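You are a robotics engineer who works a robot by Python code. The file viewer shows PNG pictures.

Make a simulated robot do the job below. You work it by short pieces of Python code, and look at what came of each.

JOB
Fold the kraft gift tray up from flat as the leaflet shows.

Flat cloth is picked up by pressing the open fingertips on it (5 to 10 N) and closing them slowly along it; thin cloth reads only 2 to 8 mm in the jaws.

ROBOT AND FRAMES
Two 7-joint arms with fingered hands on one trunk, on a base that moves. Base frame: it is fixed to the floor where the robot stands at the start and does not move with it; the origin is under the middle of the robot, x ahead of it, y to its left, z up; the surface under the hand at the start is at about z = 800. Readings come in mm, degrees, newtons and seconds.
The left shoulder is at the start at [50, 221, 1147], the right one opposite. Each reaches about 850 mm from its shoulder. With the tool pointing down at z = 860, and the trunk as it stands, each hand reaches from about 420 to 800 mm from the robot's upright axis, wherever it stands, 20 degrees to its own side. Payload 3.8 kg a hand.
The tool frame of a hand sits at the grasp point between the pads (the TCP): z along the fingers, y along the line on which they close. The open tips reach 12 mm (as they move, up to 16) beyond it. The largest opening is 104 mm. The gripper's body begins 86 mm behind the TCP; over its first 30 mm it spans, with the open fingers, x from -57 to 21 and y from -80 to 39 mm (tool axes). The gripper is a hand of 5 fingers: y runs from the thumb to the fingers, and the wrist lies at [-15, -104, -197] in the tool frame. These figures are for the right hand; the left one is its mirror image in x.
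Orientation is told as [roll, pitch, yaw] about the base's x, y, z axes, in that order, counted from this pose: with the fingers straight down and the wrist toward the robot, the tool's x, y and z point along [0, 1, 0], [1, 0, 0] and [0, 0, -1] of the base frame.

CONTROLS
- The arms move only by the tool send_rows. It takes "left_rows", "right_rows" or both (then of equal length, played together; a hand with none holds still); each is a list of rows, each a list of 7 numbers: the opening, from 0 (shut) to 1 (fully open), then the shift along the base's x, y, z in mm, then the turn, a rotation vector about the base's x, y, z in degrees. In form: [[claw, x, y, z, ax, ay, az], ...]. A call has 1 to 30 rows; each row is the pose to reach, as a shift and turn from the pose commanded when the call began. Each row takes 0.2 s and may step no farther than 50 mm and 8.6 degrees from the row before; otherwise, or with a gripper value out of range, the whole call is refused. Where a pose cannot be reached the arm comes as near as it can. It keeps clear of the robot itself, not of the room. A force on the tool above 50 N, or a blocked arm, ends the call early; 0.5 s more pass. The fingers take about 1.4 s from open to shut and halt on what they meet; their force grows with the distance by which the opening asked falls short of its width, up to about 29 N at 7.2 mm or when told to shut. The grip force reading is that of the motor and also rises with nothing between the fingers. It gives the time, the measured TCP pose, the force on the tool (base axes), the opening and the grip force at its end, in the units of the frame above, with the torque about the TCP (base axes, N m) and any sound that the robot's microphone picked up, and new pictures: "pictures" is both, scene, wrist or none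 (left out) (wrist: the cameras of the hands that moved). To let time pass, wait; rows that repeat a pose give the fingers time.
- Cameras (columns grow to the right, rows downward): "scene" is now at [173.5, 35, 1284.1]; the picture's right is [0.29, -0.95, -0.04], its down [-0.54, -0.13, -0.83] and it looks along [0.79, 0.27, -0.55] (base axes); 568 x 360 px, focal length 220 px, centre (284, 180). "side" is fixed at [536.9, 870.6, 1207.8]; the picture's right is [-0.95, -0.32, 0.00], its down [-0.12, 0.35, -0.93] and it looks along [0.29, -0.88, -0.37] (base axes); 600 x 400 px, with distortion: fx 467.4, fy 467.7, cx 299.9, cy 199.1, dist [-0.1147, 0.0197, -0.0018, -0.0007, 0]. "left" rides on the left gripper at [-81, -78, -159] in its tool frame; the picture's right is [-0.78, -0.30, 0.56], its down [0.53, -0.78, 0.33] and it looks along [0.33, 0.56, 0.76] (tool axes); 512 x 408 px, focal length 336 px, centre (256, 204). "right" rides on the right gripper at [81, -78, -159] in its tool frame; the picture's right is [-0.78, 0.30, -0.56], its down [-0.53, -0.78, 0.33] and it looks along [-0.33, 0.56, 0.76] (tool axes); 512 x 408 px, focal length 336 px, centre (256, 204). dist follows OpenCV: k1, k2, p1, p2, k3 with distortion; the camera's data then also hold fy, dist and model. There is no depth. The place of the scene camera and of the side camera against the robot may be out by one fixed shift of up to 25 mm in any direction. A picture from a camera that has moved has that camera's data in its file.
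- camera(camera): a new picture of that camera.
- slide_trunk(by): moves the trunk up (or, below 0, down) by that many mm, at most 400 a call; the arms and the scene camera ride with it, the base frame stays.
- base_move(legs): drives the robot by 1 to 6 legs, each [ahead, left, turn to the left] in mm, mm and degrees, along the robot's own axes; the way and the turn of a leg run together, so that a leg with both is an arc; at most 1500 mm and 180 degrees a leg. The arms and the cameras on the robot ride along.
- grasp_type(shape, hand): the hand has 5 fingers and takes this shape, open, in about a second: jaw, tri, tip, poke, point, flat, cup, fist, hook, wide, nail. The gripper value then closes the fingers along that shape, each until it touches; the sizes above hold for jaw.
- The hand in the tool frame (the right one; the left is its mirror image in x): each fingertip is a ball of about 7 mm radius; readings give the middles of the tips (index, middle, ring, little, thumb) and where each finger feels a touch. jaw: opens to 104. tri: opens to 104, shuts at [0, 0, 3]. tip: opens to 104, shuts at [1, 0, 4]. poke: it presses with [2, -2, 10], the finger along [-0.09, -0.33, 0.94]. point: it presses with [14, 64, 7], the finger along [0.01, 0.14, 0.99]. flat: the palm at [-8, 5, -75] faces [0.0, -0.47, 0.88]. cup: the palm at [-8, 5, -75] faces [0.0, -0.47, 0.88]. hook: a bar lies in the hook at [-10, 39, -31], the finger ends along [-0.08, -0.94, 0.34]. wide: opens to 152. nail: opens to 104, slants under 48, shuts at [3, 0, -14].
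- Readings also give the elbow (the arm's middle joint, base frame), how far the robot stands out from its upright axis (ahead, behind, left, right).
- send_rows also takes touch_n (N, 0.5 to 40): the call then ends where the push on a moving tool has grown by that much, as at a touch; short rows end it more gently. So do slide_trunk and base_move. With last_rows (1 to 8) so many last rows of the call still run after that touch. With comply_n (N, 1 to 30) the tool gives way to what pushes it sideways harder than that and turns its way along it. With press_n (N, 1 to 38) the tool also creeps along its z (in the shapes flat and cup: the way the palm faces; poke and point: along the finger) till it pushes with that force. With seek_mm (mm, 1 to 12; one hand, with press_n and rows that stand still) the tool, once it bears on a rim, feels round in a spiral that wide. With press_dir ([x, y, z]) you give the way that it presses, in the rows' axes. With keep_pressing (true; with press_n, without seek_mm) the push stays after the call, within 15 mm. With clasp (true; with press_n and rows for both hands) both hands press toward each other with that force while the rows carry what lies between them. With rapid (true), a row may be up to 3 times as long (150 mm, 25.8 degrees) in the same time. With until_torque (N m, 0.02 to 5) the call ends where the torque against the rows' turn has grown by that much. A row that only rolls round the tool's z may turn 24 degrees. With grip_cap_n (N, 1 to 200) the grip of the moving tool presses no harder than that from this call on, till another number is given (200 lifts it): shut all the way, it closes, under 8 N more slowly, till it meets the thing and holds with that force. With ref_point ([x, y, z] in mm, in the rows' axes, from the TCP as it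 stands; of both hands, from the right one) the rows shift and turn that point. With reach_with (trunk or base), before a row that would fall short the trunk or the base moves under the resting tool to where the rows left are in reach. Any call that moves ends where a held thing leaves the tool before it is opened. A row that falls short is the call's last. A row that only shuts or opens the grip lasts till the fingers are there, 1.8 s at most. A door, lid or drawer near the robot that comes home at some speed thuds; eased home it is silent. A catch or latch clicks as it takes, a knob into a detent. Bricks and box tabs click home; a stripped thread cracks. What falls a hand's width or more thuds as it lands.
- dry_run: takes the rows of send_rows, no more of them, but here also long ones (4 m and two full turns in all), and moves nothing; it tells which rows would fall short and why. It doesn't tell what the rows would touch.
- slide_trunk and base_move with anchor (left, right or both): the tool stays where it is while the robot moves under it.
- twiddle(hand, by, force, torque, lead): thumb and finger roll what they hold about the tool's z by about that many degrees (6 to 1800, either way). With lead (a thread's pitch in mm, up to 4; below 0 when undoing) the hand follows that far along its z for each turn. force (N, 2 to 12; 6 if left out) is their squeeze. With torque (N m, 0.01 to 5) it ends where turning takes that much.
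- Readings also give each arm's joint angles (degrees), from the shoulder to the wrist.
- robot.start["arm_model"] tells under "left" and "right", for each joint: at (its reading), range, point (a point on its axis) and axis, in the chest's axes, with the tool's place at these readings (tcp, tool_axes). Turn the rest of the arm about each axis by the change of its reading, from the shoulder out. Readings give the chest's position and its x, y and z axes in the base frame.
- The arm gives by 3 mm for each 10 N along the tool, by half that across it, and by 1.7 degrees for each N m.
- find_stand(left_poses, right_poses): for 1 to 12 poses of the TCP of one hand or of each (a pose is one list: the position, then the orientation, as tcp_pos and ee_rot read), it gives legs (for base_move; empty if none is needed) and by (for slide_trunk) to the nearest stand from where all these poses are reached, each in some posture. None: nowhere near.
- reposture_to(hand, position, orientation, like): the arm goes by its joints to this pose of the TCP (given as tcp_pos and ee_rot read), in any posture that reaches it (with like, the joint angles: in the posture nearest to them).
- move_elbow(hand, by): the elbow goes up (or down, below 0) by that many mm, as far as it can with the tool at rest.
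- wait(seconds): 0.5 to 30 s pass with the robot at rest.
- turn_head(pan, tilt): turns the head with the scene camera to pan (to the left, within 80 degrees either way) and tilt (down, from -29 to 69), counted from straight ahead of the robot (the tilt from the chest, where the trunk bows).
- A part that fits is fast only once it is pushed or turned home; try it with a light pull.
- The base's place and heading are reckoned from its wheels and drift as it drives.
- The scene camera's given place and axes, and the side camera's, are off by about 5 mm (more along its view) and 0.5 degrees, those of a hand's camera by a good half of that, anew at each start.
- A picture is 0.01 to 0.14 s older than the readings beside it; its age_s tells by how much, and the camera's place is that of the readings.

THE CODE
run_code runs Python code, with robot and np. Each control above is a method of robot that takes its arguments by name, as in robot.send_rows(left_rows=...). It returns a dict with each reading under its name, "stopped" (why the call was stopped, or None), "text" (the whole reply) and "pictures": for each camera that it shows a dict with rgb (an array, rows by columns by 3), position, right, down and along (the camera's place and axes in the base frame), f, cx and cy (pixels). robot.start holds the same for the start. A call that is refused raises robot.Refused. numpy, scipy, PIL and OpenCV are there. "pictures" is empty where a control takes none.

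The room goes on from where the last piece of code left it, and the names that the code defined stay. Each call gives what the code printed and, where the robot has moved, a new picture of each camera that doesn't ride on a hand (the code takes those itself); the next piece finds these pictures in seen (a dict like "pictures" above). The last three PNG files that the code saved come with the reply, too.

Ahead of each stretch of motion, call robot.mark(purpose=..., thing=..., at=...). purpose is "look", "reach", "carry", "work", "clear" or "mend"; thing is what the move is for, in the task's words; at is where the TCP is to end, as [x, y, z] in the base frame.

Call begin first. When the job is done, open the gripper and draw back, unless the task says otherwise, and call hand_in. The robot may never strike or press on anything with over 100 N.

Request:
begin()

```text
The code runs in /workdir/runs/start0.
time: 0.0
left_tcp_pos: [475.8, 360.2, 1081.1]
left_ee_rot: [0.0, -0.1, 0.1]
left_force: [-0.3, 0.1, 0.2]
left_wrist_torque: [0.0, -0.01, 0.0]
left_grip_width: 103.7
left_finger_force: 0.1
left_shape: jaw
left_fingertips: [[-5.8, 57.8, 2.5], [10.9, 59.1, 4.4], [27.5, 60.4, -0.3], [42.1, 57.1, -19.2], [-0.1, -59.8, 1.6]]
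left_joint angles: [44.3, 64.0, -1.2, 116.2, 65.6, -99.4, 24.2]
left_elbow: [151.8, 485.3, 1059.8]
right_tcp_pos: [480.5, -127.3, 1101.6]
right_ee_rot: [0.0, 0.1, -0.1]
right_force: [0.7, 0.4, 0.6]
right_wrist_torque: [0.01, -0.01, 0.02]
right_grip_width: 103.7
right_finger_force: 0.0
right_shape: jaw
right_fingertips: [[6.2, 58.0, 3.0], [-11.1, 59.7, 4.3], [-28.1, 59.0, -0.6], [-43.1, 57.7, -19.5], [-0.1, -59.5, 2.5]]
right_joint angles: [89.5, 44.2, -53.1, 118.9, -117.0, 105.4, -119.5]
right_elbow: [275.6, -411.1, 1129.0]
trunk travel left (down, up): [-225.0, 231.0]
robot x, y, heading: [0.6, -4.1, -0.0]
stands out: [557.0, 316.0, 560.0, 482.0]
chest position: [10.9, 0.3, 1153.1]
chest axes: [[0.99, 0.0, -0.1411], [0.0, 1.0, -0.0001], [0.1411, 0.0001, 0.99]]
head pan, tilt: [17.3, 26.0]
at 0 s; pictures: scene, side
```

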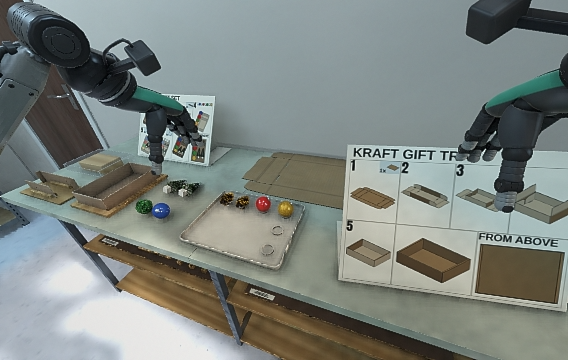

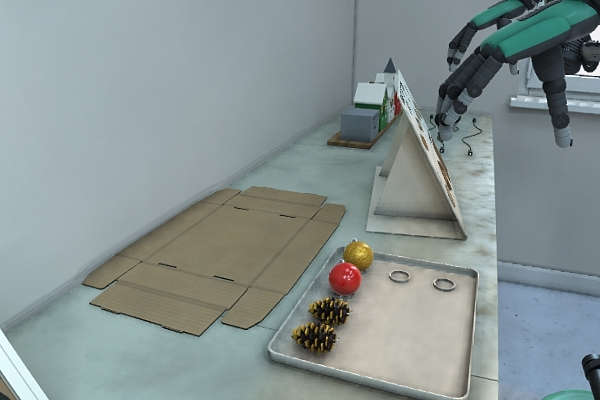

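```python
from PIL import Image
import cv2, json
print(robot.start.keys())
def up(rgb, name, s=3, box=None):
    im=Image.fromarray(rgb)
    if box: im=im.crop(box)
    im=im.resize((int(im.width*s),int(im.height*s)),Image.LANCZOS); im.save(name)
P=robot.start['pictures']
for k,v in P.items():
    print(k,{a:b for a,b in v.items() if a!='rgb'})
up(P['scene']['rgb'],'a.png',5,(330,135,568,320))
up(P['side']['rgb'],'b.png',4,(60,170,380,350))
r=robot.camera(camera='right'); print(r.keys())
up(r['pictures']['right']['rgb'],'c.png',2)
print(robot.start['arm_model'])
```

```text
dict_keys(['stopped', 'text', 'time', 'left_tcp_pos', 'left_ee_rot', 'left_force', 'left_wrist_torque', 'left_grip_width', 'left_finger_force', 'left_shape', 'left_fingertips', 'left_joint angles', 'left_elbow', 'right_tcp_pos', 'right_ee_rot', 'right_force', 'right_wrist_torque', 'right_grip_width', 'right_finger_force', 'right_shape', 'right_fingertips', 'right_joint angles', 'right_elbow', 'trunk travel left (down, up)', 'robot x, y, heading', 'stands out', 'chest position', 'chest axes', 'head pan, tilt', 'pictures', 'arm_model'])
scene {'position': array([ 173.5,   35. , 1284.1]), 'right': array([ 0.2939, -0.9549, -0.0418]), 'down': array([-0.5408, -0.1301, -0.8311]), 'along': array([ 0.7881,  0.2669, -0.5546]), 'f': 220.0, 'cx': 284.0, 'cy': 180.0, 'age_s': 0.051}
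right {'position': array([ 402.3,  -47.5, 1259.5]), 'right': array([ 0.2967, -0.7763,  0.5562]), 'down': array([-0.7768, -0.535 , -0.3324]), 'along': array([ 0.5556, -0.3334, -0.7617]), 'f': 336.1, 'cx': 256.0, 'cy': 204.0, 'age_s': 0.024}
left {'position': array([ 397.4,  278.3, 1241. ]), 'right': array([-0.2961, -0.7753, -0.5579]), 'down': array([-0.7762,  0.5357, -0.3325]), 'along': array([ 0.5566,  0.3347, -0.7604]), 'f': 336.1, 'cx': 256.0, 'cy': 204.0, 'age_s': 0.022}
side {'position': array([ 536.9,  870.6, 1207.8]), 'right': array([-0.9488, -0.3158,  0.    ]), 'down': array([-0.117 ,  0.3515, -0.9288]), 'along': array([ 0.2934, -0.8813, -0.3705]), 'f': 467.4, 'cx': 299.9, 'cy': 199.1, 'fy': 467.7, 'dist': array([-0.1147,  0.0197, -0.0018, -0.0007,  0.    ]), 'model': 'radial', 'age_s': 0.017}
dict_keys(['stopped', 'text', 'taken', 'pictures'])
{'left': {'at': [44.28, 64.05, -1.19, 116.18, 65.58, -99.4, 24.23], 'range': [[-66.0, 170.0], [-23.0, 147.0], [-147.0, 147.0], [2.0, 144.0], [-164.0, 164.0], [-115.0, 115.0], [-172.0, 172.0]], 'point': [[39.7, 152.0, 0.2], [39.7, 221.0, 0.2], [66.5, 299.8, -27.2], [150.5, 483.3, -70.9], [222.6, 464.6, 8.7], [338.3, 374.3, 176.6], [377.3, 374.3, 137.8]], 'axis': [[0.0, -1.0, -0.0001], [0.7157, 0.0, 0.6984], [-0.3056, -0.8992, 0.3132], [0.6129, -0.4375, -0.658], [-0.519, 0.4049, -0.7528], [-0.289, -0.9119, -0.2913], [-0.7089, -0.0006, 0.7053]], 'slides': [False, False, False, False, False, False, False], 'tcp': [469.7, 359.4, -3.9], 'tool_axes': [[-0.0005, 1.0, 0.0004], [0.9899, 0.0004, 0.1417], [0.1417, 0.0004, -0.9899]]}, 'right': {'at': [89.52, 44.19, -53.13, 118.87, -117.01, 105.45, -119.51], 'range': [[-66.0, 170.0], [-23.0, 147.0], [-147.0, 147.0], [2.0, 144.0], [-164.0, 164.0], [-115.0, 115.0], [-172.0, 172.0]], 'point':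 [[39.7, -152.1, 0.2], [39.7, -221.2, 0.2], [102.5, -282.2, -0.3], [265.7, -407.7, 16.1], [307.7, -329.6, 79.5], [340.3, -142.5, 196.5], [379.3, -142.5, 157.6]], 'axis': [[0.0, -1.0, -0.0001], [-0.0081, 0.0001, -1.0], [0.7171, -0.697, -0.0058], [-0.4118, -0.4303, 0.8033], [0.1463, 0.8388, 0.5244], [-0.6143, 0.4925, -0.6165], [0.7084, 0.0001, -0.7058]], 'slides': [False, False, False, False, False, False, False], 'tcp': [471.5, -127.5, 15.9], 'tool_axes': [[-0.0001, 1.0, 0.0001], [0.99, 0.0001, 0.141], [0.141, 0.0001, -0.99]]}}
at 0 s; pictures: a.png, b.png, c.png
```

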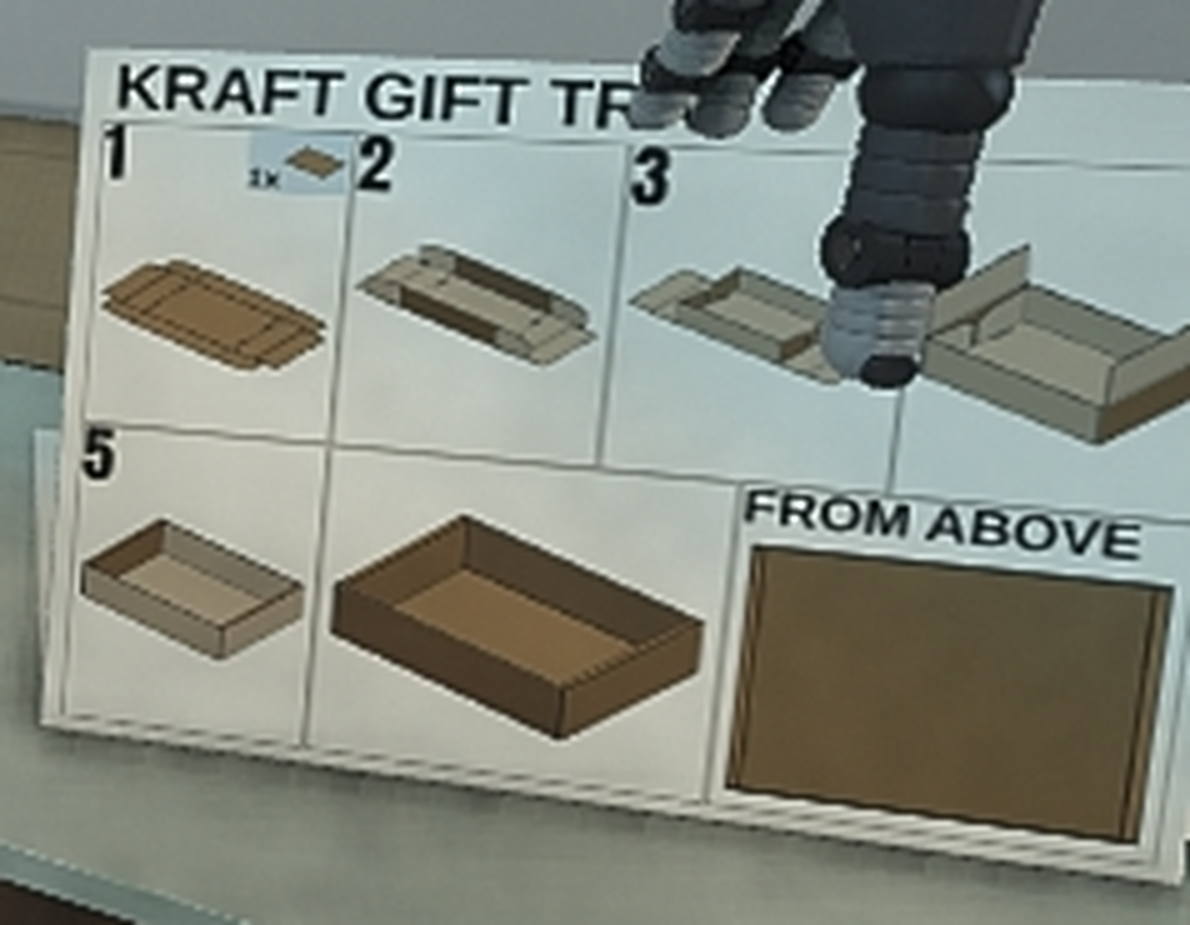

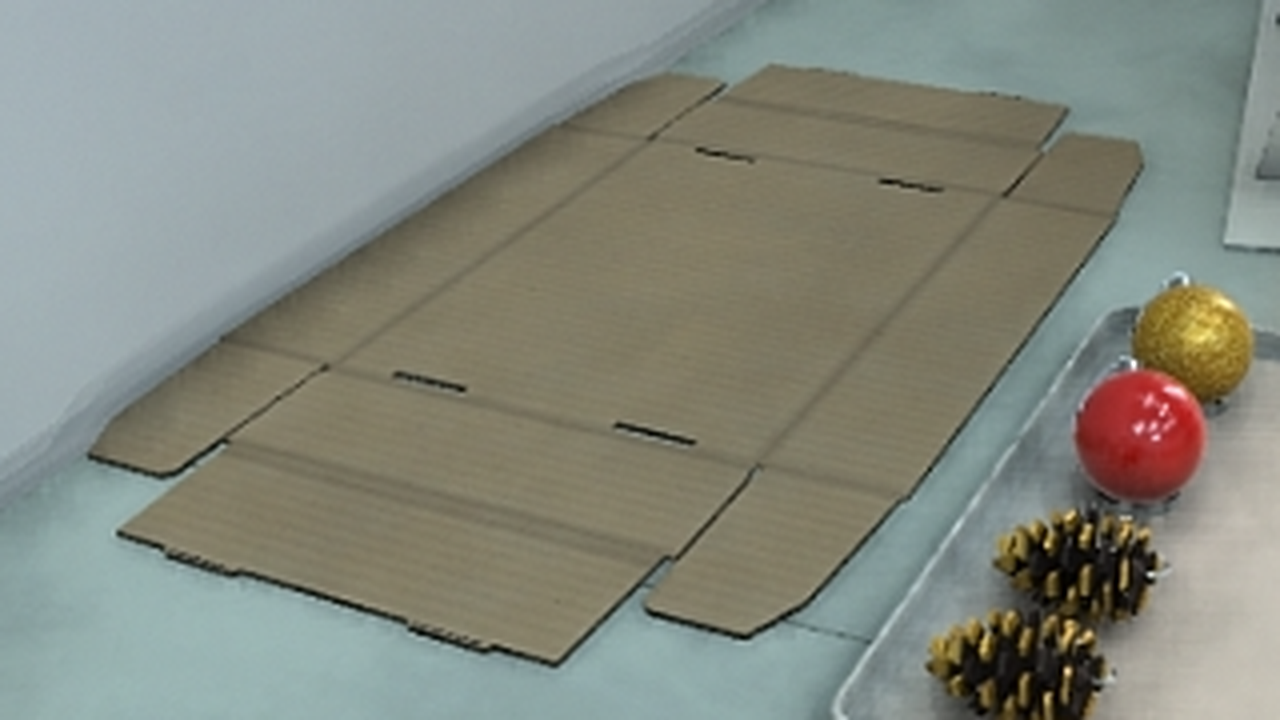

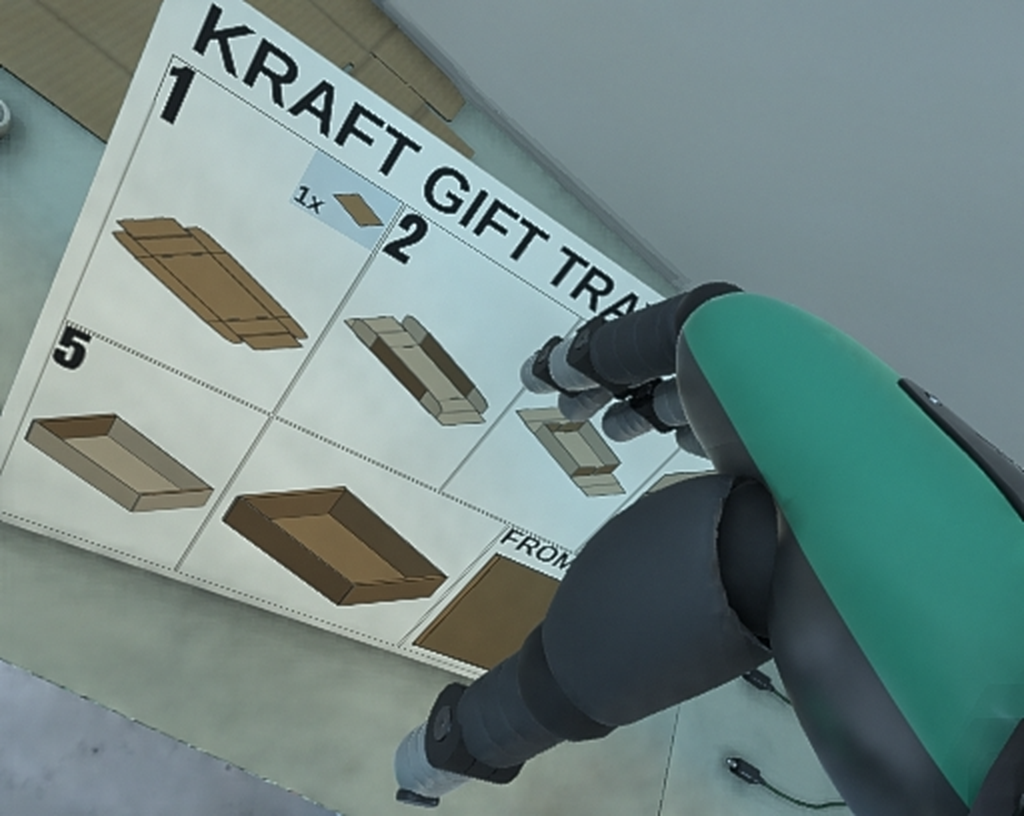

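```python
r=robot.camera(camera='left')
up(r['pictures']['left']['rgb'],'a.png',2.5)
up(P['scene']['rgb'],'b.png',4,(0,90,370,300))
up(P['side']['rgb'],'c.png',2)
```

```text
at 0 s; pictures: a.png, b.png, c.png
```

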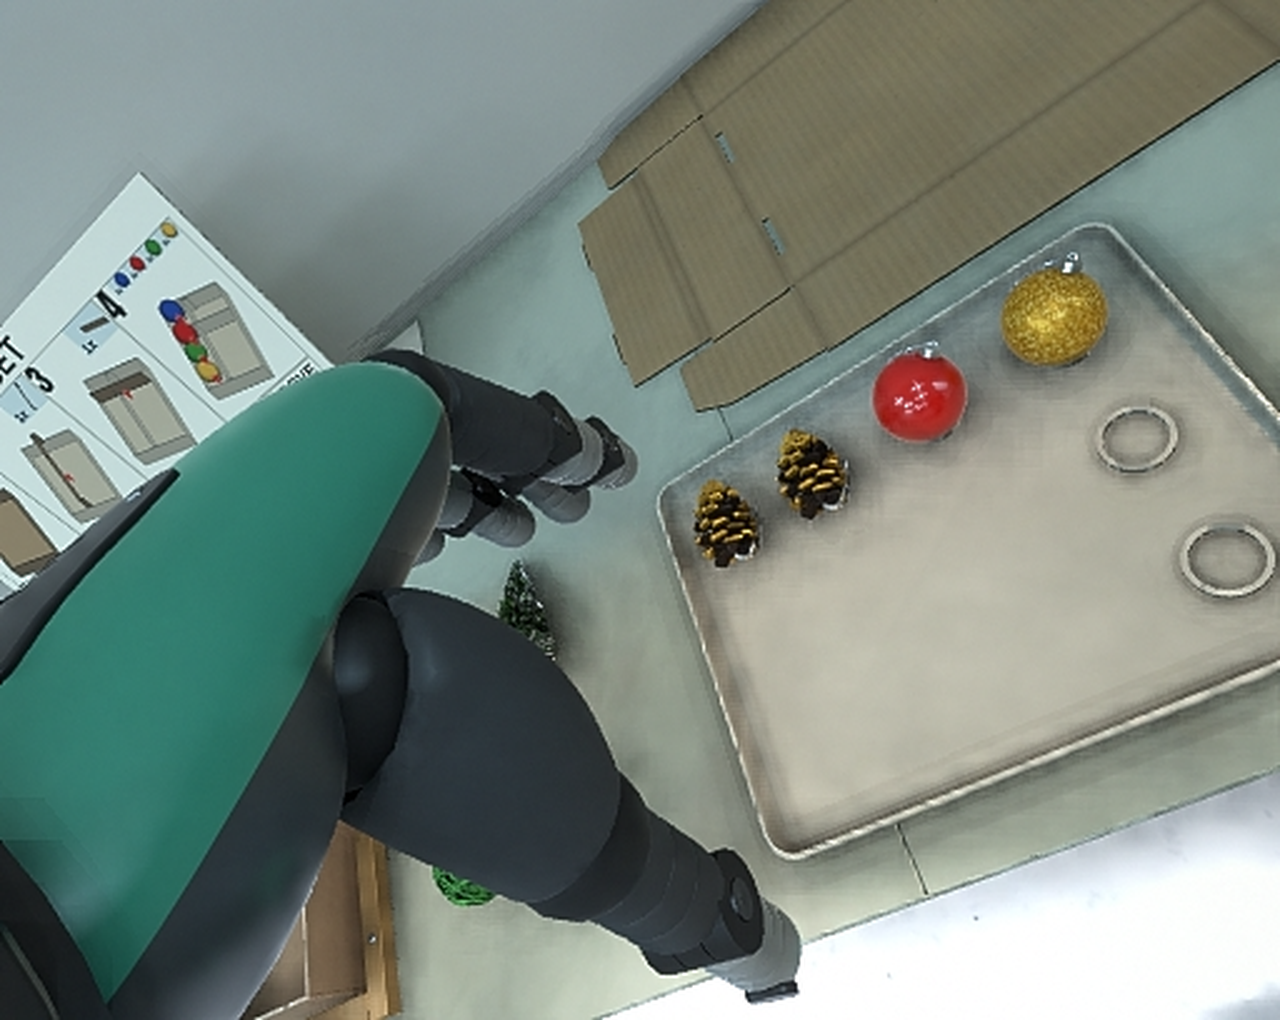

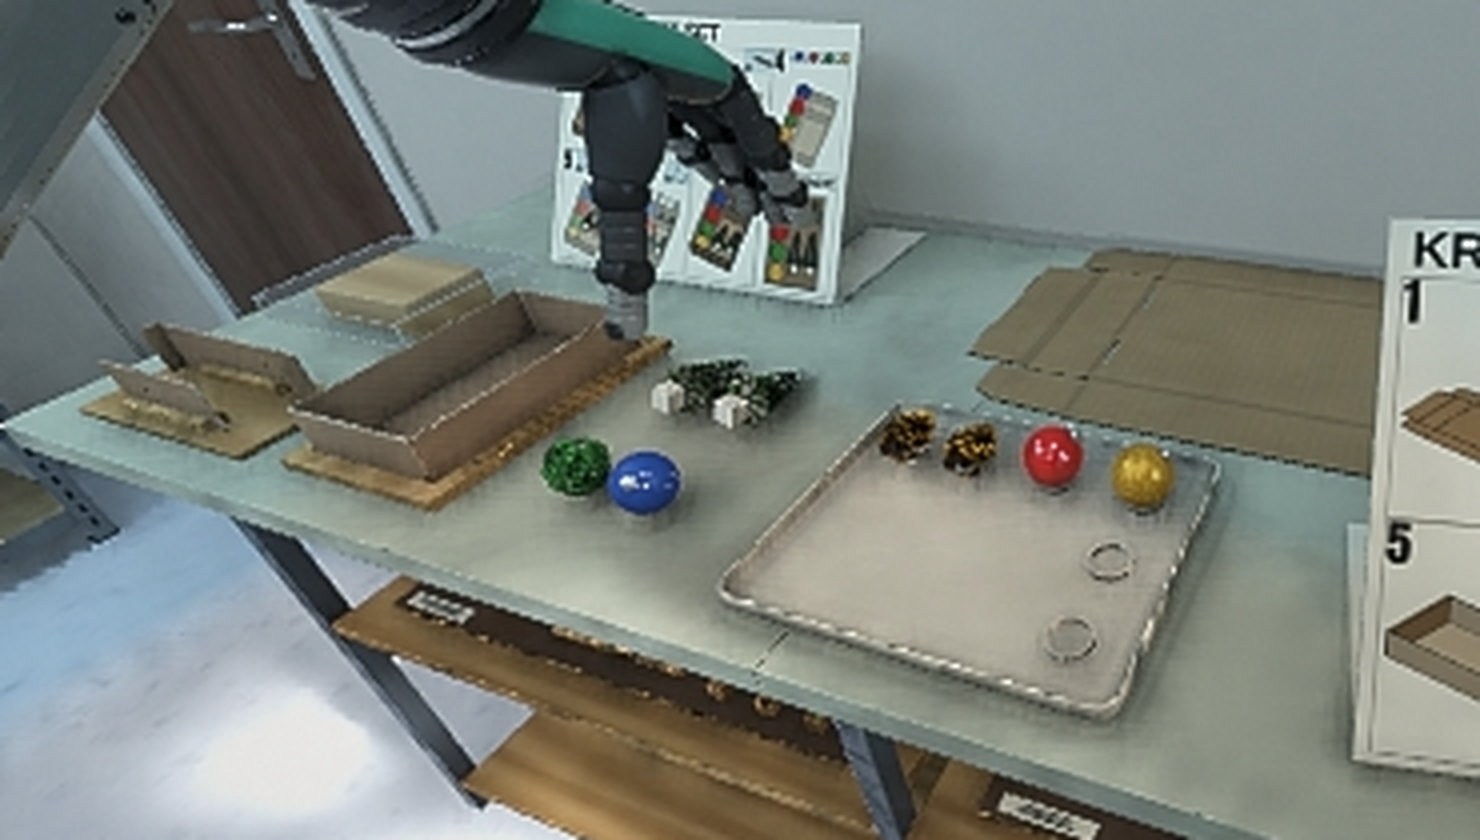

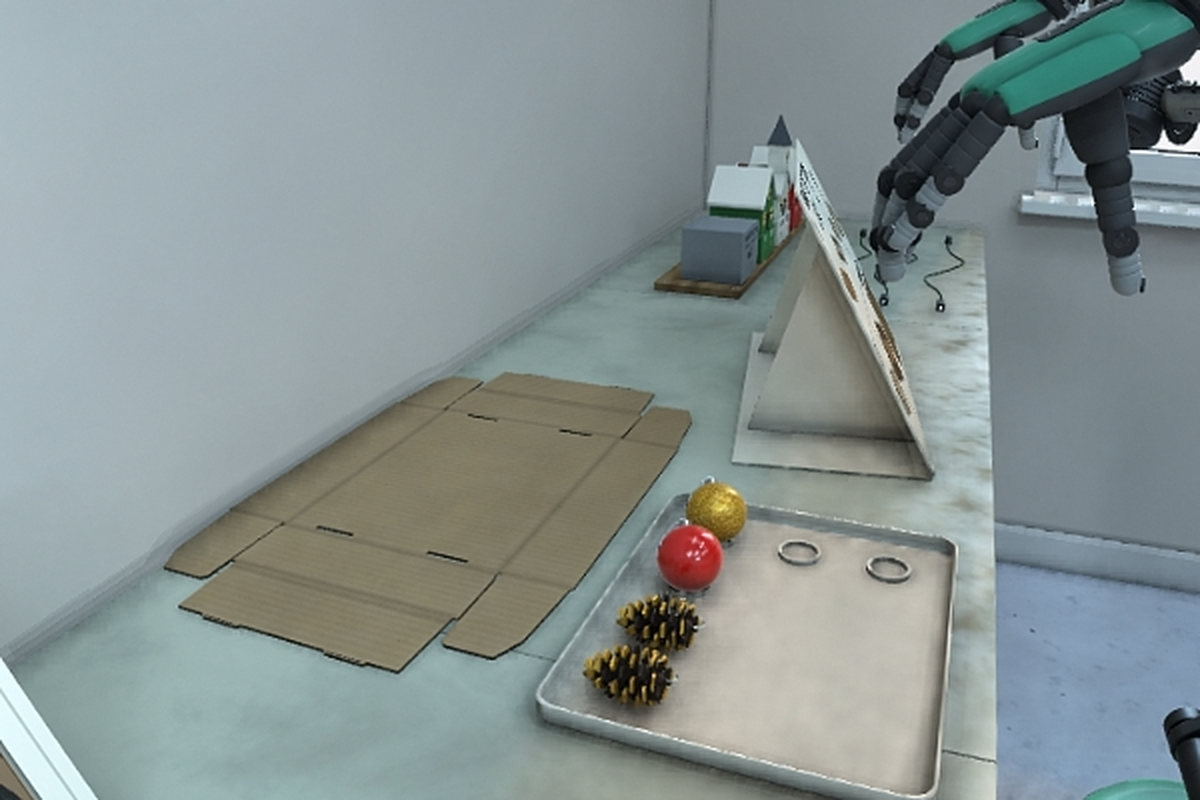

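```python
np.set_printoptions(precision=1,suppress=True,linewidth=160)
def ray(c,u,v):
    if 'dist' in c:
        K=np.array([[c['f'],0,c['cx']],[0,c.get('fy',c['f']),c['cy']],[0,0,1]])
        x,y=cv2.undistortPoints(np.array([[[u,v]]],float),K,np.array(c['dist'],float))[0,0]
    else: x=(u-c['cx'])/c['f']; y=(v-c['cy'])/c['f']
    d=x*c['right']+y*c['down']+c['along']; return d/np.linalg.norm(d)
def bp(c,u,v,z=800):
    d=ray(c,u,v); t=(z-c['position'][2])/d[2]; return c['position']+t*d
def proj(c,p):
    q=np.atleast_2d(np.array(p,float))-c['position']
    R=np.array([c['right'],c['down'],c['along']]); q=q@np.linalg.inv(R)
    x=q[:,0]/q[:,2]; y=q[:,1]/q[:,2]
    if 'dist' in c:
        k1,k2,p1,p2,k3=c['dist']; r2=x*x+y*y; k=1+k1*r2+k2*r2*r2
        x,y=x*k+2*p1*x*y+p2*(r2+2*x*x), y*k+p1*(r2+2*y*y)+2*p2*x*y
    return np.c_[c['f']*x+c['cx'],c.get('fy',c['f'])*y+c['cy']]
def tri(obs):
    A=np.zeros((3,3));b=np.zeros(3)
    for c,u,v in obs:
        d=ray(c,u,v);M=np.eye(3)-np.outer(d,d);A+=M;b+=M@c['position']
    p=np.linalg.solve(A,b)
    return p,[round(float(np.linalg.norm(np.cross(p-c['position'],ray(c,u,v)))),1) for c,u,v in obs]
S=P['side'];C=P['scene'];L=P['left'];Rr=P['right']
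sp={'baseFL':(328,367),'baseNL':(757,466),'baseNR':(1004,196),'baseFR':(652,138),'tipLF':(118,533),'tipLN':(556,663),'tipRF':(770,65),'tipRN':(1069,108),'earNL':(648,607),'earNL2':(748,636),'sideNL':(905,498),'sideNR':(1115,214),'sideFL':(222,340),'sideFR':(556,126),'foldLN':(668,558),'foldLF':(226,441),'earFL':(90,456)}
for k,(u,v) in sp.items(): print(k,bp(S,60+u/4,170+v/4))
print('left')
lp={'baseFL':(702,117),'baseNL':(792,287),'tipLF':(579,222),'tipLN':(637,386),'earNL':(681,370),'earNL2':(696,410),'sideNL':(830,349),'sideFL':(681,75),'foldLN':(711,341),'earFL':(598,160)}
for k,(u,v) in lp.items(): print(k,bp(L,u/2.5,v/2.5),tri([(L,u/2.5,v/2.5),(S,60+sp[k][0]/4,170+sp[k][1]/4)]))
print('scene')
cp={'tipLN':(970,353),'tipLF':(1047,268),'earNL2':(976,388),'baseNL':(1088,378),'baseFL':(1162,277),'sideFL':(1175,257)}
for k,(u,v) in cp.items(): print(k,bp(C,u/4,90+v/4),tri([(C,u/4,90+v/4),(S,60+sp[k][0]/4,170+sp[k][1]/4)]))
print('stand',[bp(S,u/2,v/2) for u,v in [(733,462),(932,478),(752,333)]])
print('tray',[bp(S,u/2,v/2,815) for u,v in [(537,697),(682,494),(957,541),(935,797)]])
print('table edge',[bp(S,u/2,v/2) for u,v in [(996,780),(985,230)]], 'wall',[bp(S,u/2,v/2) for u,v in [(10,665),(700,222),(450,370)]])
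print('top of leaflet',tri([(S,797/2,139/2),(C,348,145)]))
```

```text
baseFL [1031.5  275.7  800. ]
baseNL [817.3 286.6 800. ]
baseNR [801.3   1.5 800. ]
baseFR [1016.7  -11.8  800. ]
tipLF [1030.1  413.9  800. ]
tipLN [831.3 424.3 800. ]
tipRF [1001.4 -144.7  800. ]
tipRN [ 802.3 -132.8  800. ]
earNL [815.9 385.1 800. ]
earNL2 [775.2 388.7 800. ]
sideNL [752.9 289.2 800. ]
sideNR [739.6   5.2 800. ]
sideFL [1093.6  271.3  800. ]
sideFR [1078.6  -10.4  800. ]
foldLN [822.7 355.6 800. ]
foldLF [1034.1  343.4  800. ]
earFL [1080.4  373.2  800. ]
left
baseFL [1010.2  296.7  800. ] (array([1010.9,  296.1,  808. ]), [6.9, 6.9])
baseNL [801.9 308.1 800. ] (array([802.7, 307. , 809.2]), [6.9, 6.9])
tipLF [1011.8  429.2  800. ] (array([1011.9,  427.9,  807.3]), [6.0, 6.0])
tipLN [815.3 439.  800. ] (array([818.2, 437.3, 806.8]), [6.8, 6.8])
earNL [801.8 403.3 800. ] (array([802.3, 401.3, 808.8]), [6.4, 6.4])
earNL2 [763.5 405.9 800. ] (array([763.7, 403.7, 808.6]), [5.7, 5.7])
sideNL [739.5 308.7 800. ] (array([741.3, 307.6, 808.3]), [6.5, 6.5])
sideFL [1073.8  292.3  800. ] (array([1071.6,  291.8,  808.6]), [6.1, 6.1])
foldLN [806.9 374.4 800. ] (array([808.4, 372.8, 808.4]), [6.9, 6.9])
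earFL [1061.6  389.9  800. ] (array([1060.5,  388.8,  807.7]), [5.8, 5.8])
scene
tipLN [834.  436.6 800. ] (array([826.2, 431.6, 806.3]), [0.4, 0.4])
tipLF [1024.7  428.8  800. ] (array([1017.7,  424.5,  807. ]), [2.6, 2.6])
earNL2 [779.2 403.4 800. ] (array([770.5, 397.8, 807.4]), [0.4, 0.4])
baseNL [820.6 304.  800. ] (array([810.6, 299.5, 808.4]), [0.7, 0.7])
baseFL [1033.1  289.5  800. ] (array([1022.6,  286.2,  806.6]), [0.6, 0.6])
sideFL [1084.8  287.8  800. ] (array([1079.3,  285.4,  806.6]), [3.2, 3.2])
stand [array([677.6,  22.9, 800. ]), array([483. ,  -1.3, 800. ]), array([ 732.4, -407.2,  800. ])]
tray [array([724.1, 434.2, 815. ]), array([703.6, 134.5, 815. ]), array([464.3, 147.1, 815. ]), array([480.4, 447.6, 815. ])]
table edge [array([442.9, 407.6, 800. ]), array([  362.3, -1331.4,   800. ])] wall [array([1094.6,  518.1,  800. ]), array([  983.5, -1185.1,   800. ]), array([1072., -131.,  800.])]
top of leaflet (array([ 626.4,   38.6, 1101.6]), [20.6, 20.6])
at 0 s; pictures: none, as the robot has not moved
```

```python
up(S['rgb'],'a.png',5,(340,50,500,260))
def topview(c,name,z=803,x0=400,x1=1150,y0=-450,y1=900,s=1.0,off=(0,0,0),grid=50,save=True):
    xs=np.arange(x1,x0,-1/s); ys=np.arange(y1,y0,-1/s)
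    X,Y=np.meshgrid(xs,ys,indexing='ij')
    pts=np.c_[X.ravel(),Y.ravel(),np.full(X.size,z)]-np.array(off)
    uv=proj(c,pts); bad=((pts-c['position'])@c['along']<=0)
    uv[bad]=-10
    im=cv2.remap(c['rgb'],uv[:,0].reshape(X.shape).astype('f4')-0.5,uv[:,1].reshape(X.shape).astype('f4')-0.5,cv2.INTER_CUBIC)
    if grid:
        ov=im.copy()
        for x in range(int(np.ceil(x0/grid)*grid),int(x1),grid):
            r=int((x1-x)*s); cv2.line(ov,(0,r),(im.shape[1],r),(255,255,0),1); cv2.putText(im,str(x),(2,r-2),0,0.4,(255,0,0),1)
        for y in range(int(np.ceil(y0/grid)*grid),int(y1),grid):
            r=int((y1-y)*s); cv2.line(ov,(r,0),(r,im.shape[0]),(255,255,0),1); cv2.putText(im,str(y),(r+2,12),0,0.4,(255,0,0),1)
        im=cv2.addWeighted(im,0.8,ov,0.2,0)
    if save: Image.fromarray(im).save(name)
    return im
_=topview(C,'b.png',y0=-400,y1=1000)
_=topview(L,'c.png',y0=-100,y1=800,s=1.4)
for u,v in [(797,139),(812,225),(800,190)]:
    print(tri([(S,u/2,v/2),(C,347.5,145)]))
print(tri([(C,338.3,279.5),(S,932/2,472/2)]))
for pos in ([900,300,830],[1050,300,830],[1050,150,830],[900,420,830]):
    print(pos,robot.find_stand(left_poses=[pos+[0,0,0]])['text'])
for pos in ([900,0,830],[1050,0,830],[900,-130,830]):
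    print(pos,robot.find_stand(right_poses=[pos+[0,0,0]])['text'])
```

```text
(array([ 626.3,   39.6, 1101.7]), [20.7, 20.7])
(array([ 622.7,   42.9, 1062.9]), [16.3, 16.3])
(array([ 629.2,   40.7, 1077.5]), [0.2, 0.2])
(array([483.3,  20.5, 814.9]), [2.3, 2.3])
[900, 300, 830] legs: [[225.0, 0.0, 0.0]]
by: -100.0
[1050, 300, 830] legs: [[225.0, 150.0, 0.0], [0.0, 0.0, -30.0]]
by: -100.0
[1050, 150, 830] legs: [[225.0, 75.0, 0.0], [0.0, 0.0, -30.0]]
by: -100.0
[900, 420, 830] legs: [[225.0, 75.0, 0.0]]
by: -100.0
[900, 0, 830] legs: [[225.0, 75.0, 0.0]]
by: -100.0
[1050, 0, 830] legs: [[150.0, 0.0, 0.0], [0.0, 0.0, 60.0]]
by: -200.0
[900, -130, 830] legs: [[225.0, 0.0, 0.0]]
by: -100.0
at 0 s; pictures: scene, side, a.png, b.png, c.png
```

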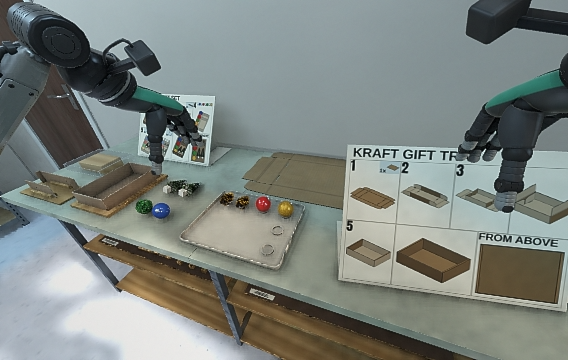

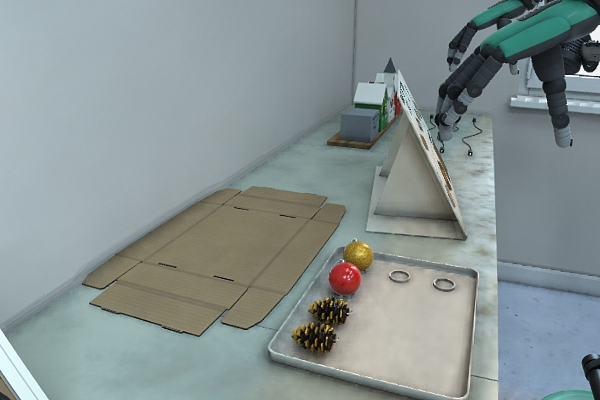

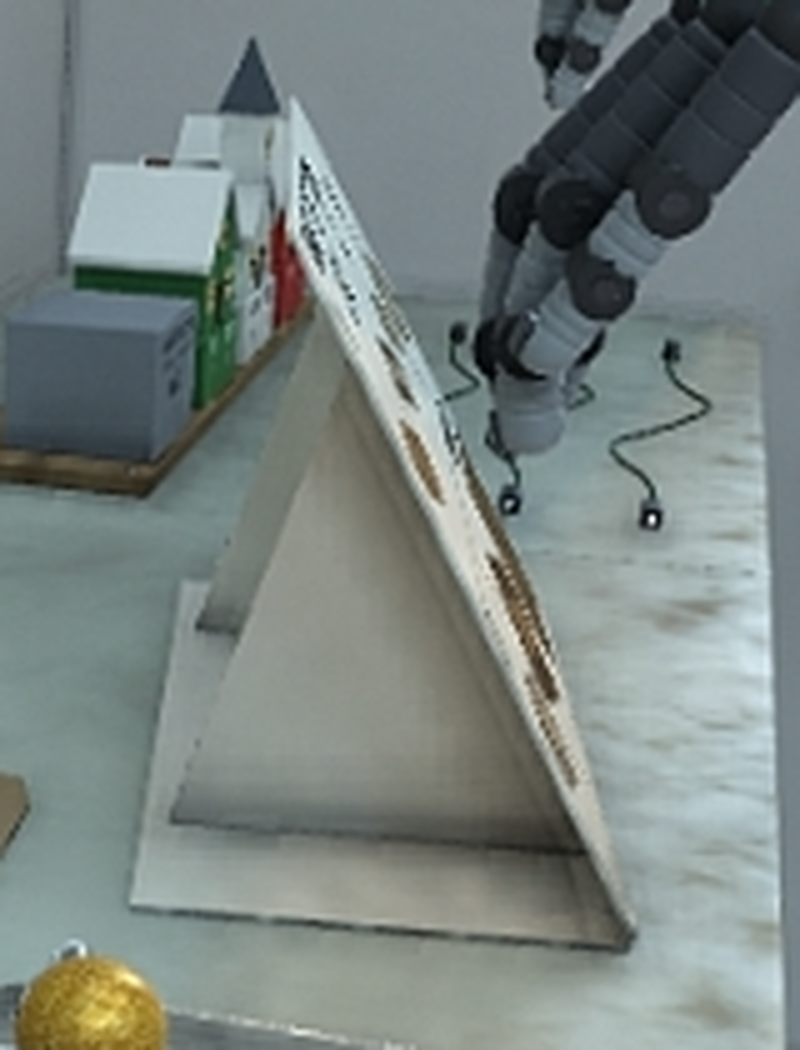

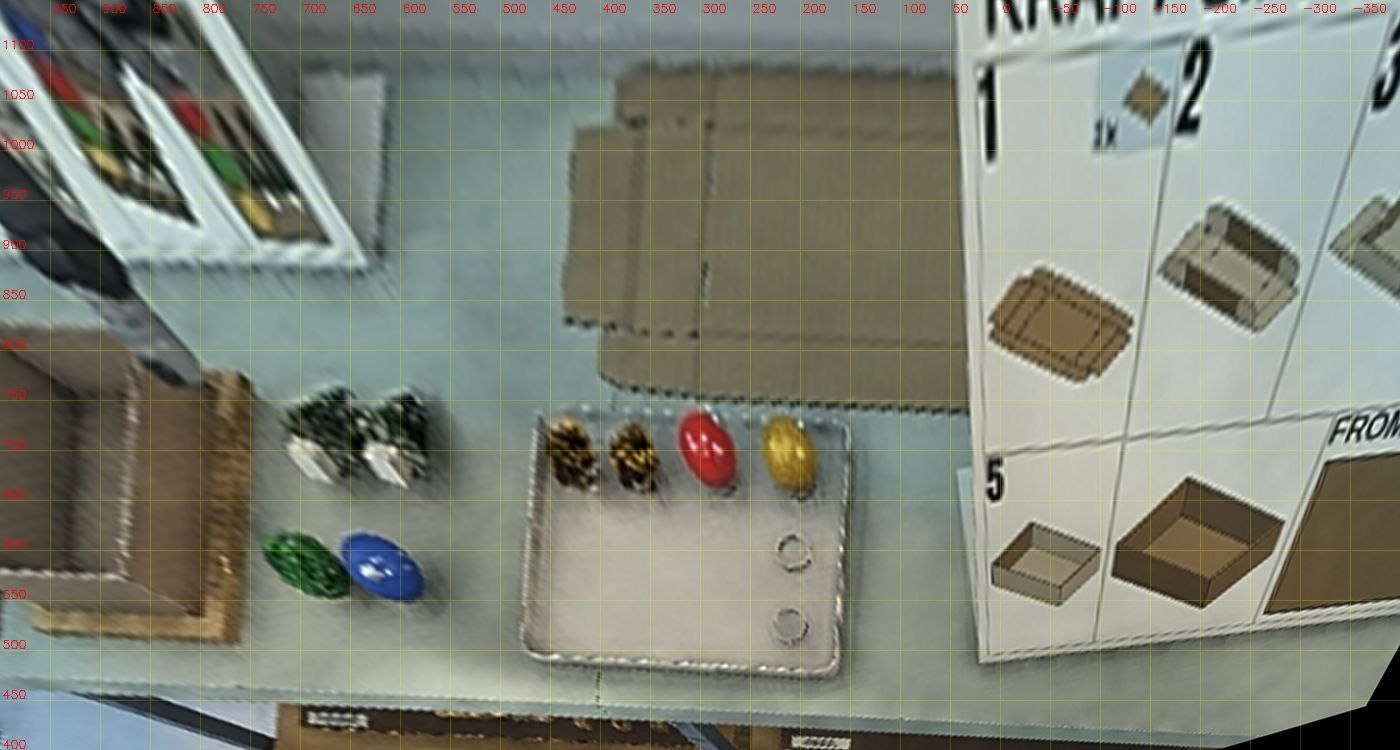

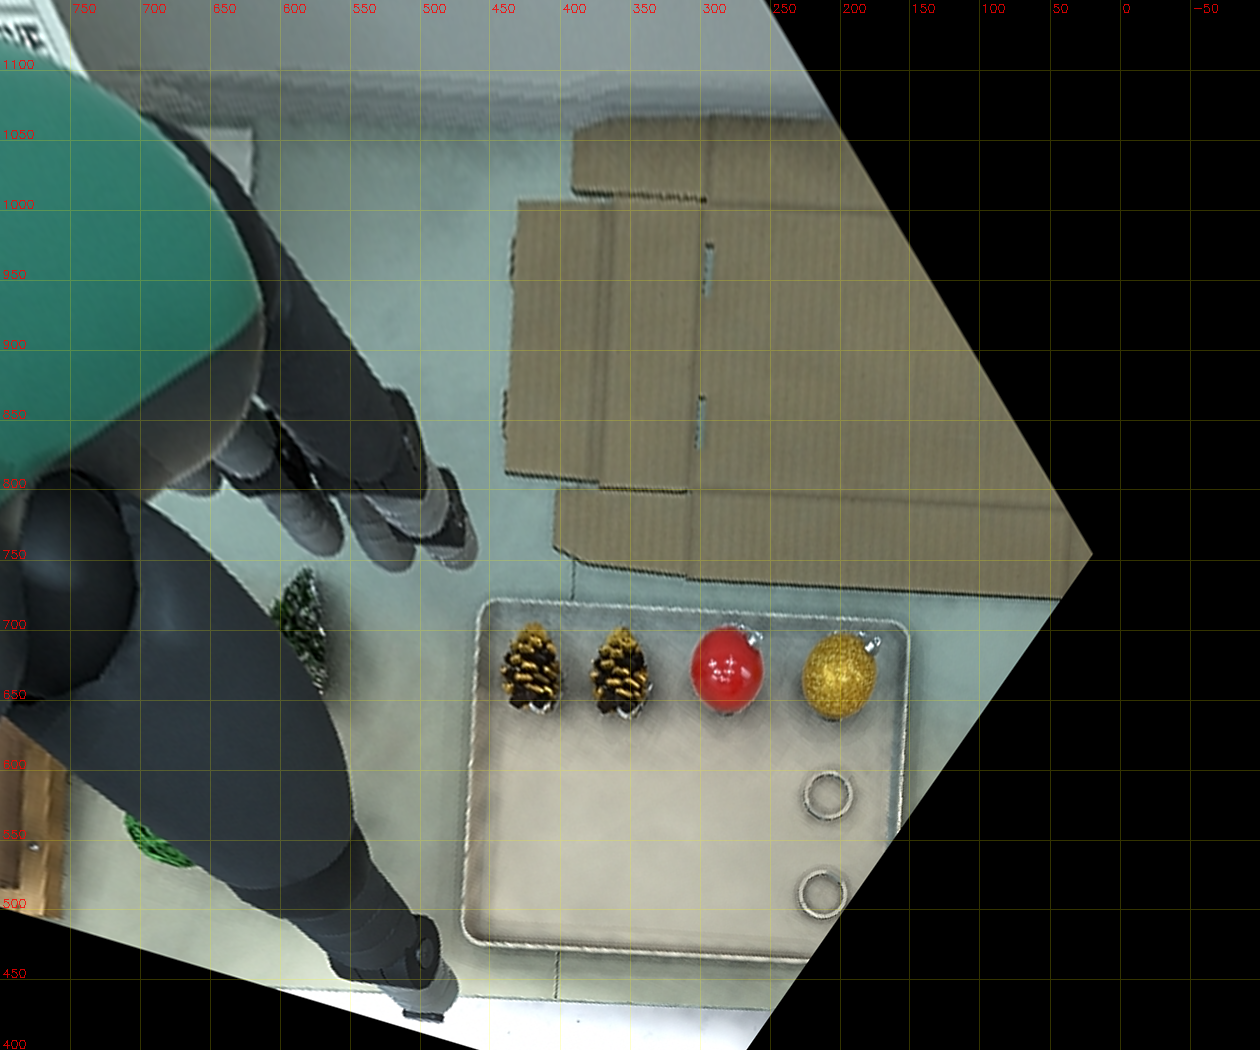

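```python
from scipy.spatial.transform import Rotation as Rot
from scipy.optimize import least_squares
AM=robot.start['arm_model']
R0=np.array([[0,1,0],[1,0,0],[0,0,-1.]]).T
def Rrpy(e): return Rot.from_euler('xyz',e,degrees=True).as_matrix()@R0
def rpy(R): return Rot.from_matrix(R@R0.T).as_euler('xyz',degrees=True)
def fk(h,q):
    m=AM[h]; R=np.eye(3); t=np.zeros(3); pts=[]
    for i in range(7):
        p=np.array(m['point'][i]); a=np.array(m['axis'][i]); a=a/np.linalg.norm(a)
        pts.append(R@p+t)
        Ri=Rot.from_rotvec(a*np.radians(q[i]-m['at'][i])).as_matrix()
        t=R@(p-Ri@p)+t; R=R@Ri
    return R@np.array(m['tcp'])+t, R@np.array(m['tool_axes']).T, np.array(pts)
for x in [700,750,800,850,900,950]:
    d=robot.dry_run(left_rows=[[1,x-475.8,250-360.2,830-1081.1,0,0,0]])
    print(x,d['text'])
print(d.keys())
for x in [900,950,980,1010,1040,1070,1100]:
    print(x,robot.find_stand(left_poses=[[x,600,820,0,0,0]],right_poses=[[x,250,820,0,0,0]])['text'].replace('\n',' '))
```

```text
700 every row is in reach
left fingertips at the last pose, as now bent (base frame): [[758.0, 243.0, 828.0], [759.0, 260.0, 827.0], [760.0, 277.0, 831.0], [757.0, 292.0, 850.0], [641.0, 249.0, 829.0]]
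750 every row is in reach
left fingertips at the last pose, as now bent (base frame): [[808.0, 243.0, 828.0], [809.0, 260.0, 827.0], [810.0, 277.0, 831.0], [807.0, 292.0, 850.0], [691.0, 249.0, 829.0]]
800 left hand would fall short: row 1 (row 1: the arm is stretched; short by 42.0 mm and 0.0 degrees; the last pose is in reach with the trunk moved by -200.0 mm; with reach_with the robot looks for a place from which the rows are in reach)
left fingertips at the last pose, as now bent (base frame): [[858.0, 243.0, 828.0], [859.0, 260.0, 827.0], [860.0, 277.0, 831.0], [857.0, 292.0, 850.0], [741.0, 249.0, 829.0]]
850 left hand would fall short: row 1 (row 1: the arm is stretched; short by 99.0 mm and 0.0 degrees; the last pose is in reach with the trunk moved by -200.0 mm; with reach_with the robot looks for a place from which the rows are in reach)
left fingertips at the last pose, as now bent (base frame): [[908.0, 243.0, 828.0], [909.0, 260.0, 827.0], [910.0, 277.0, 831.0], [907.0, 292.0, 850.0], [791.0, 249.0, 829.0]]
900 left hand would fall short: row 1 (row 1: the arm is stretched; short by 153.0 mm and 0.0 degrees; no clear posture reaches the last pose from here; it does with the base 200.0 mm ahead and 0.0 to the left; with reach_with the robot looks for a place from which the rows are in reach)
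left fingertips at the last pose, as now bent (base frame): [[958.0, 243.0, 828.0], [959.0, 260.0, 827.0], [960.0, 277.0, 831.0], [957.0, 292.0, 850.0], [841.0, 249.0, 829.0]]
950 left hand would fall short: row 1 (row 1: the arm is stretched; short by 204.0 mm and 0.0 degrees; no clear posture reaches the last pose from here; it does with the base 200.0 mm ahead and 0.0 to the left and the trunk moved by -150.0; with reach_with the robot looks for a place from which the rows are in reach)
left fingertips at the last pose, as now bent (base frame): [[1008.0, 243.0, 828.0], [1009.0, 260.0, 827.0], [1010.0, 277.0, 831.0], [1007.0, 292.0, 850.0], [891.0, 249.0, 829.0]]
dict_keys(['stopped', 'text', 'left hand would fall short', 'left fingertips at the last pose, as now bent (base frame)', 'pictures'])
900 legs: [[225.0, 300.0, 0.0]] by: -100.0
950 legs: [[300.0, 675.0, 0.0]] by: -100.0
980 legs: [[300.0, 675.0, 0.0]] by: -100.0
1010 legs: [[300.0, 675.0, 0.0]] by: -100.0
1040 legs: None by: None
1070 legs: None by: None
1100 legs: None by: None
at 0 s; pictures: scene, side
```

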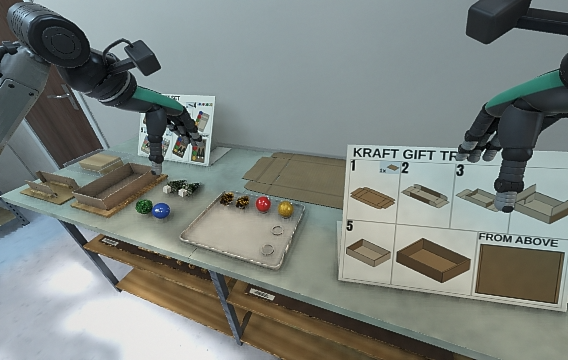

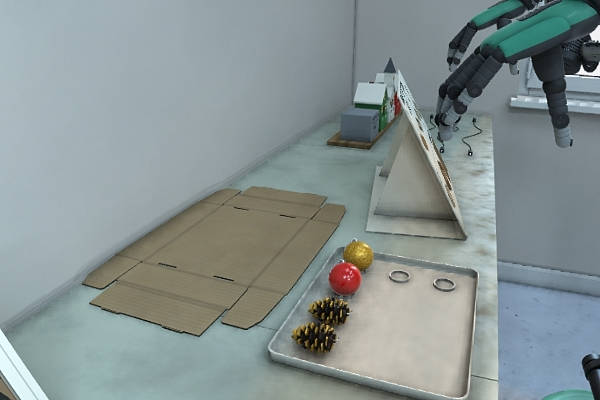

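```python
def avg(cam,n=6):
    ps=[robot.camera(camera=cam)['pictures'][cam] for _ in range(n)]
    c=dict(ps[0]); c['rgb']=np.mean([p['rgb'].astype(float) for p in ps],0).round().astype('u1'); return c
def gam(rgb,g=0.6): return (255*(rgb/255.)**g).astype('u1')
def mont(ims,name,cols=None):
    cols=cols or len(ims); w=max(i.shape[1] for i in ims); h=max(i.shape[0] for i in ims)
    rows=(len(ims)+cols-1)//cols; M=np.zeros((h*rows,w*cols,3),'u1')
    for k,i in enumerate(ims): M[(k//cols)*h:(k//cols)*h+i.shape[0],(k%cols)*w:(k%cols)*w+i.shape[1]]=i
    Image.fromarray(M).save(name)
def crop(c,p,r=30,s=8,g=1.0):
    u,v=proj(c,p)[0]; u=int(u);v=int(v)
    im=Image.fromarray(gam(c['rgb'],g)).crop((u-r,v-r,u+r,v+r)).resize((2*r*s,2*r*s),Image.LANCZOS); return np.array(im)
La=avg('left');Sa=avg('side');Ra=avg('right');Ca=avg('scene')
st=robot.start
def tips(st,h):
    return np.array(st[h+'_tcp_pos'])+np.array(st[h+'_fingertips'])@Rrpy(st[h+'_ee_rot']).T
tl=tips(st,'left');tr=tips(st,'right')
mont([crop(La,tl[4],g=.7),crop(La,tl[0],g=.7),crop(Ra,tr[4],g=.7),crop(Sa,tl[4],g=.7),crop(Sa,tl[0],g=.7),crop(Ra,tr[0],g=.7)],'a.png',3)
up(Sa['rgb'],'b.png',8,(70,250,260,345))
up(La['rgb'],'c.png',6,(220,30,420,190))
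```

```text
at 0 s; pictures: a.png, b.png, c.png
```

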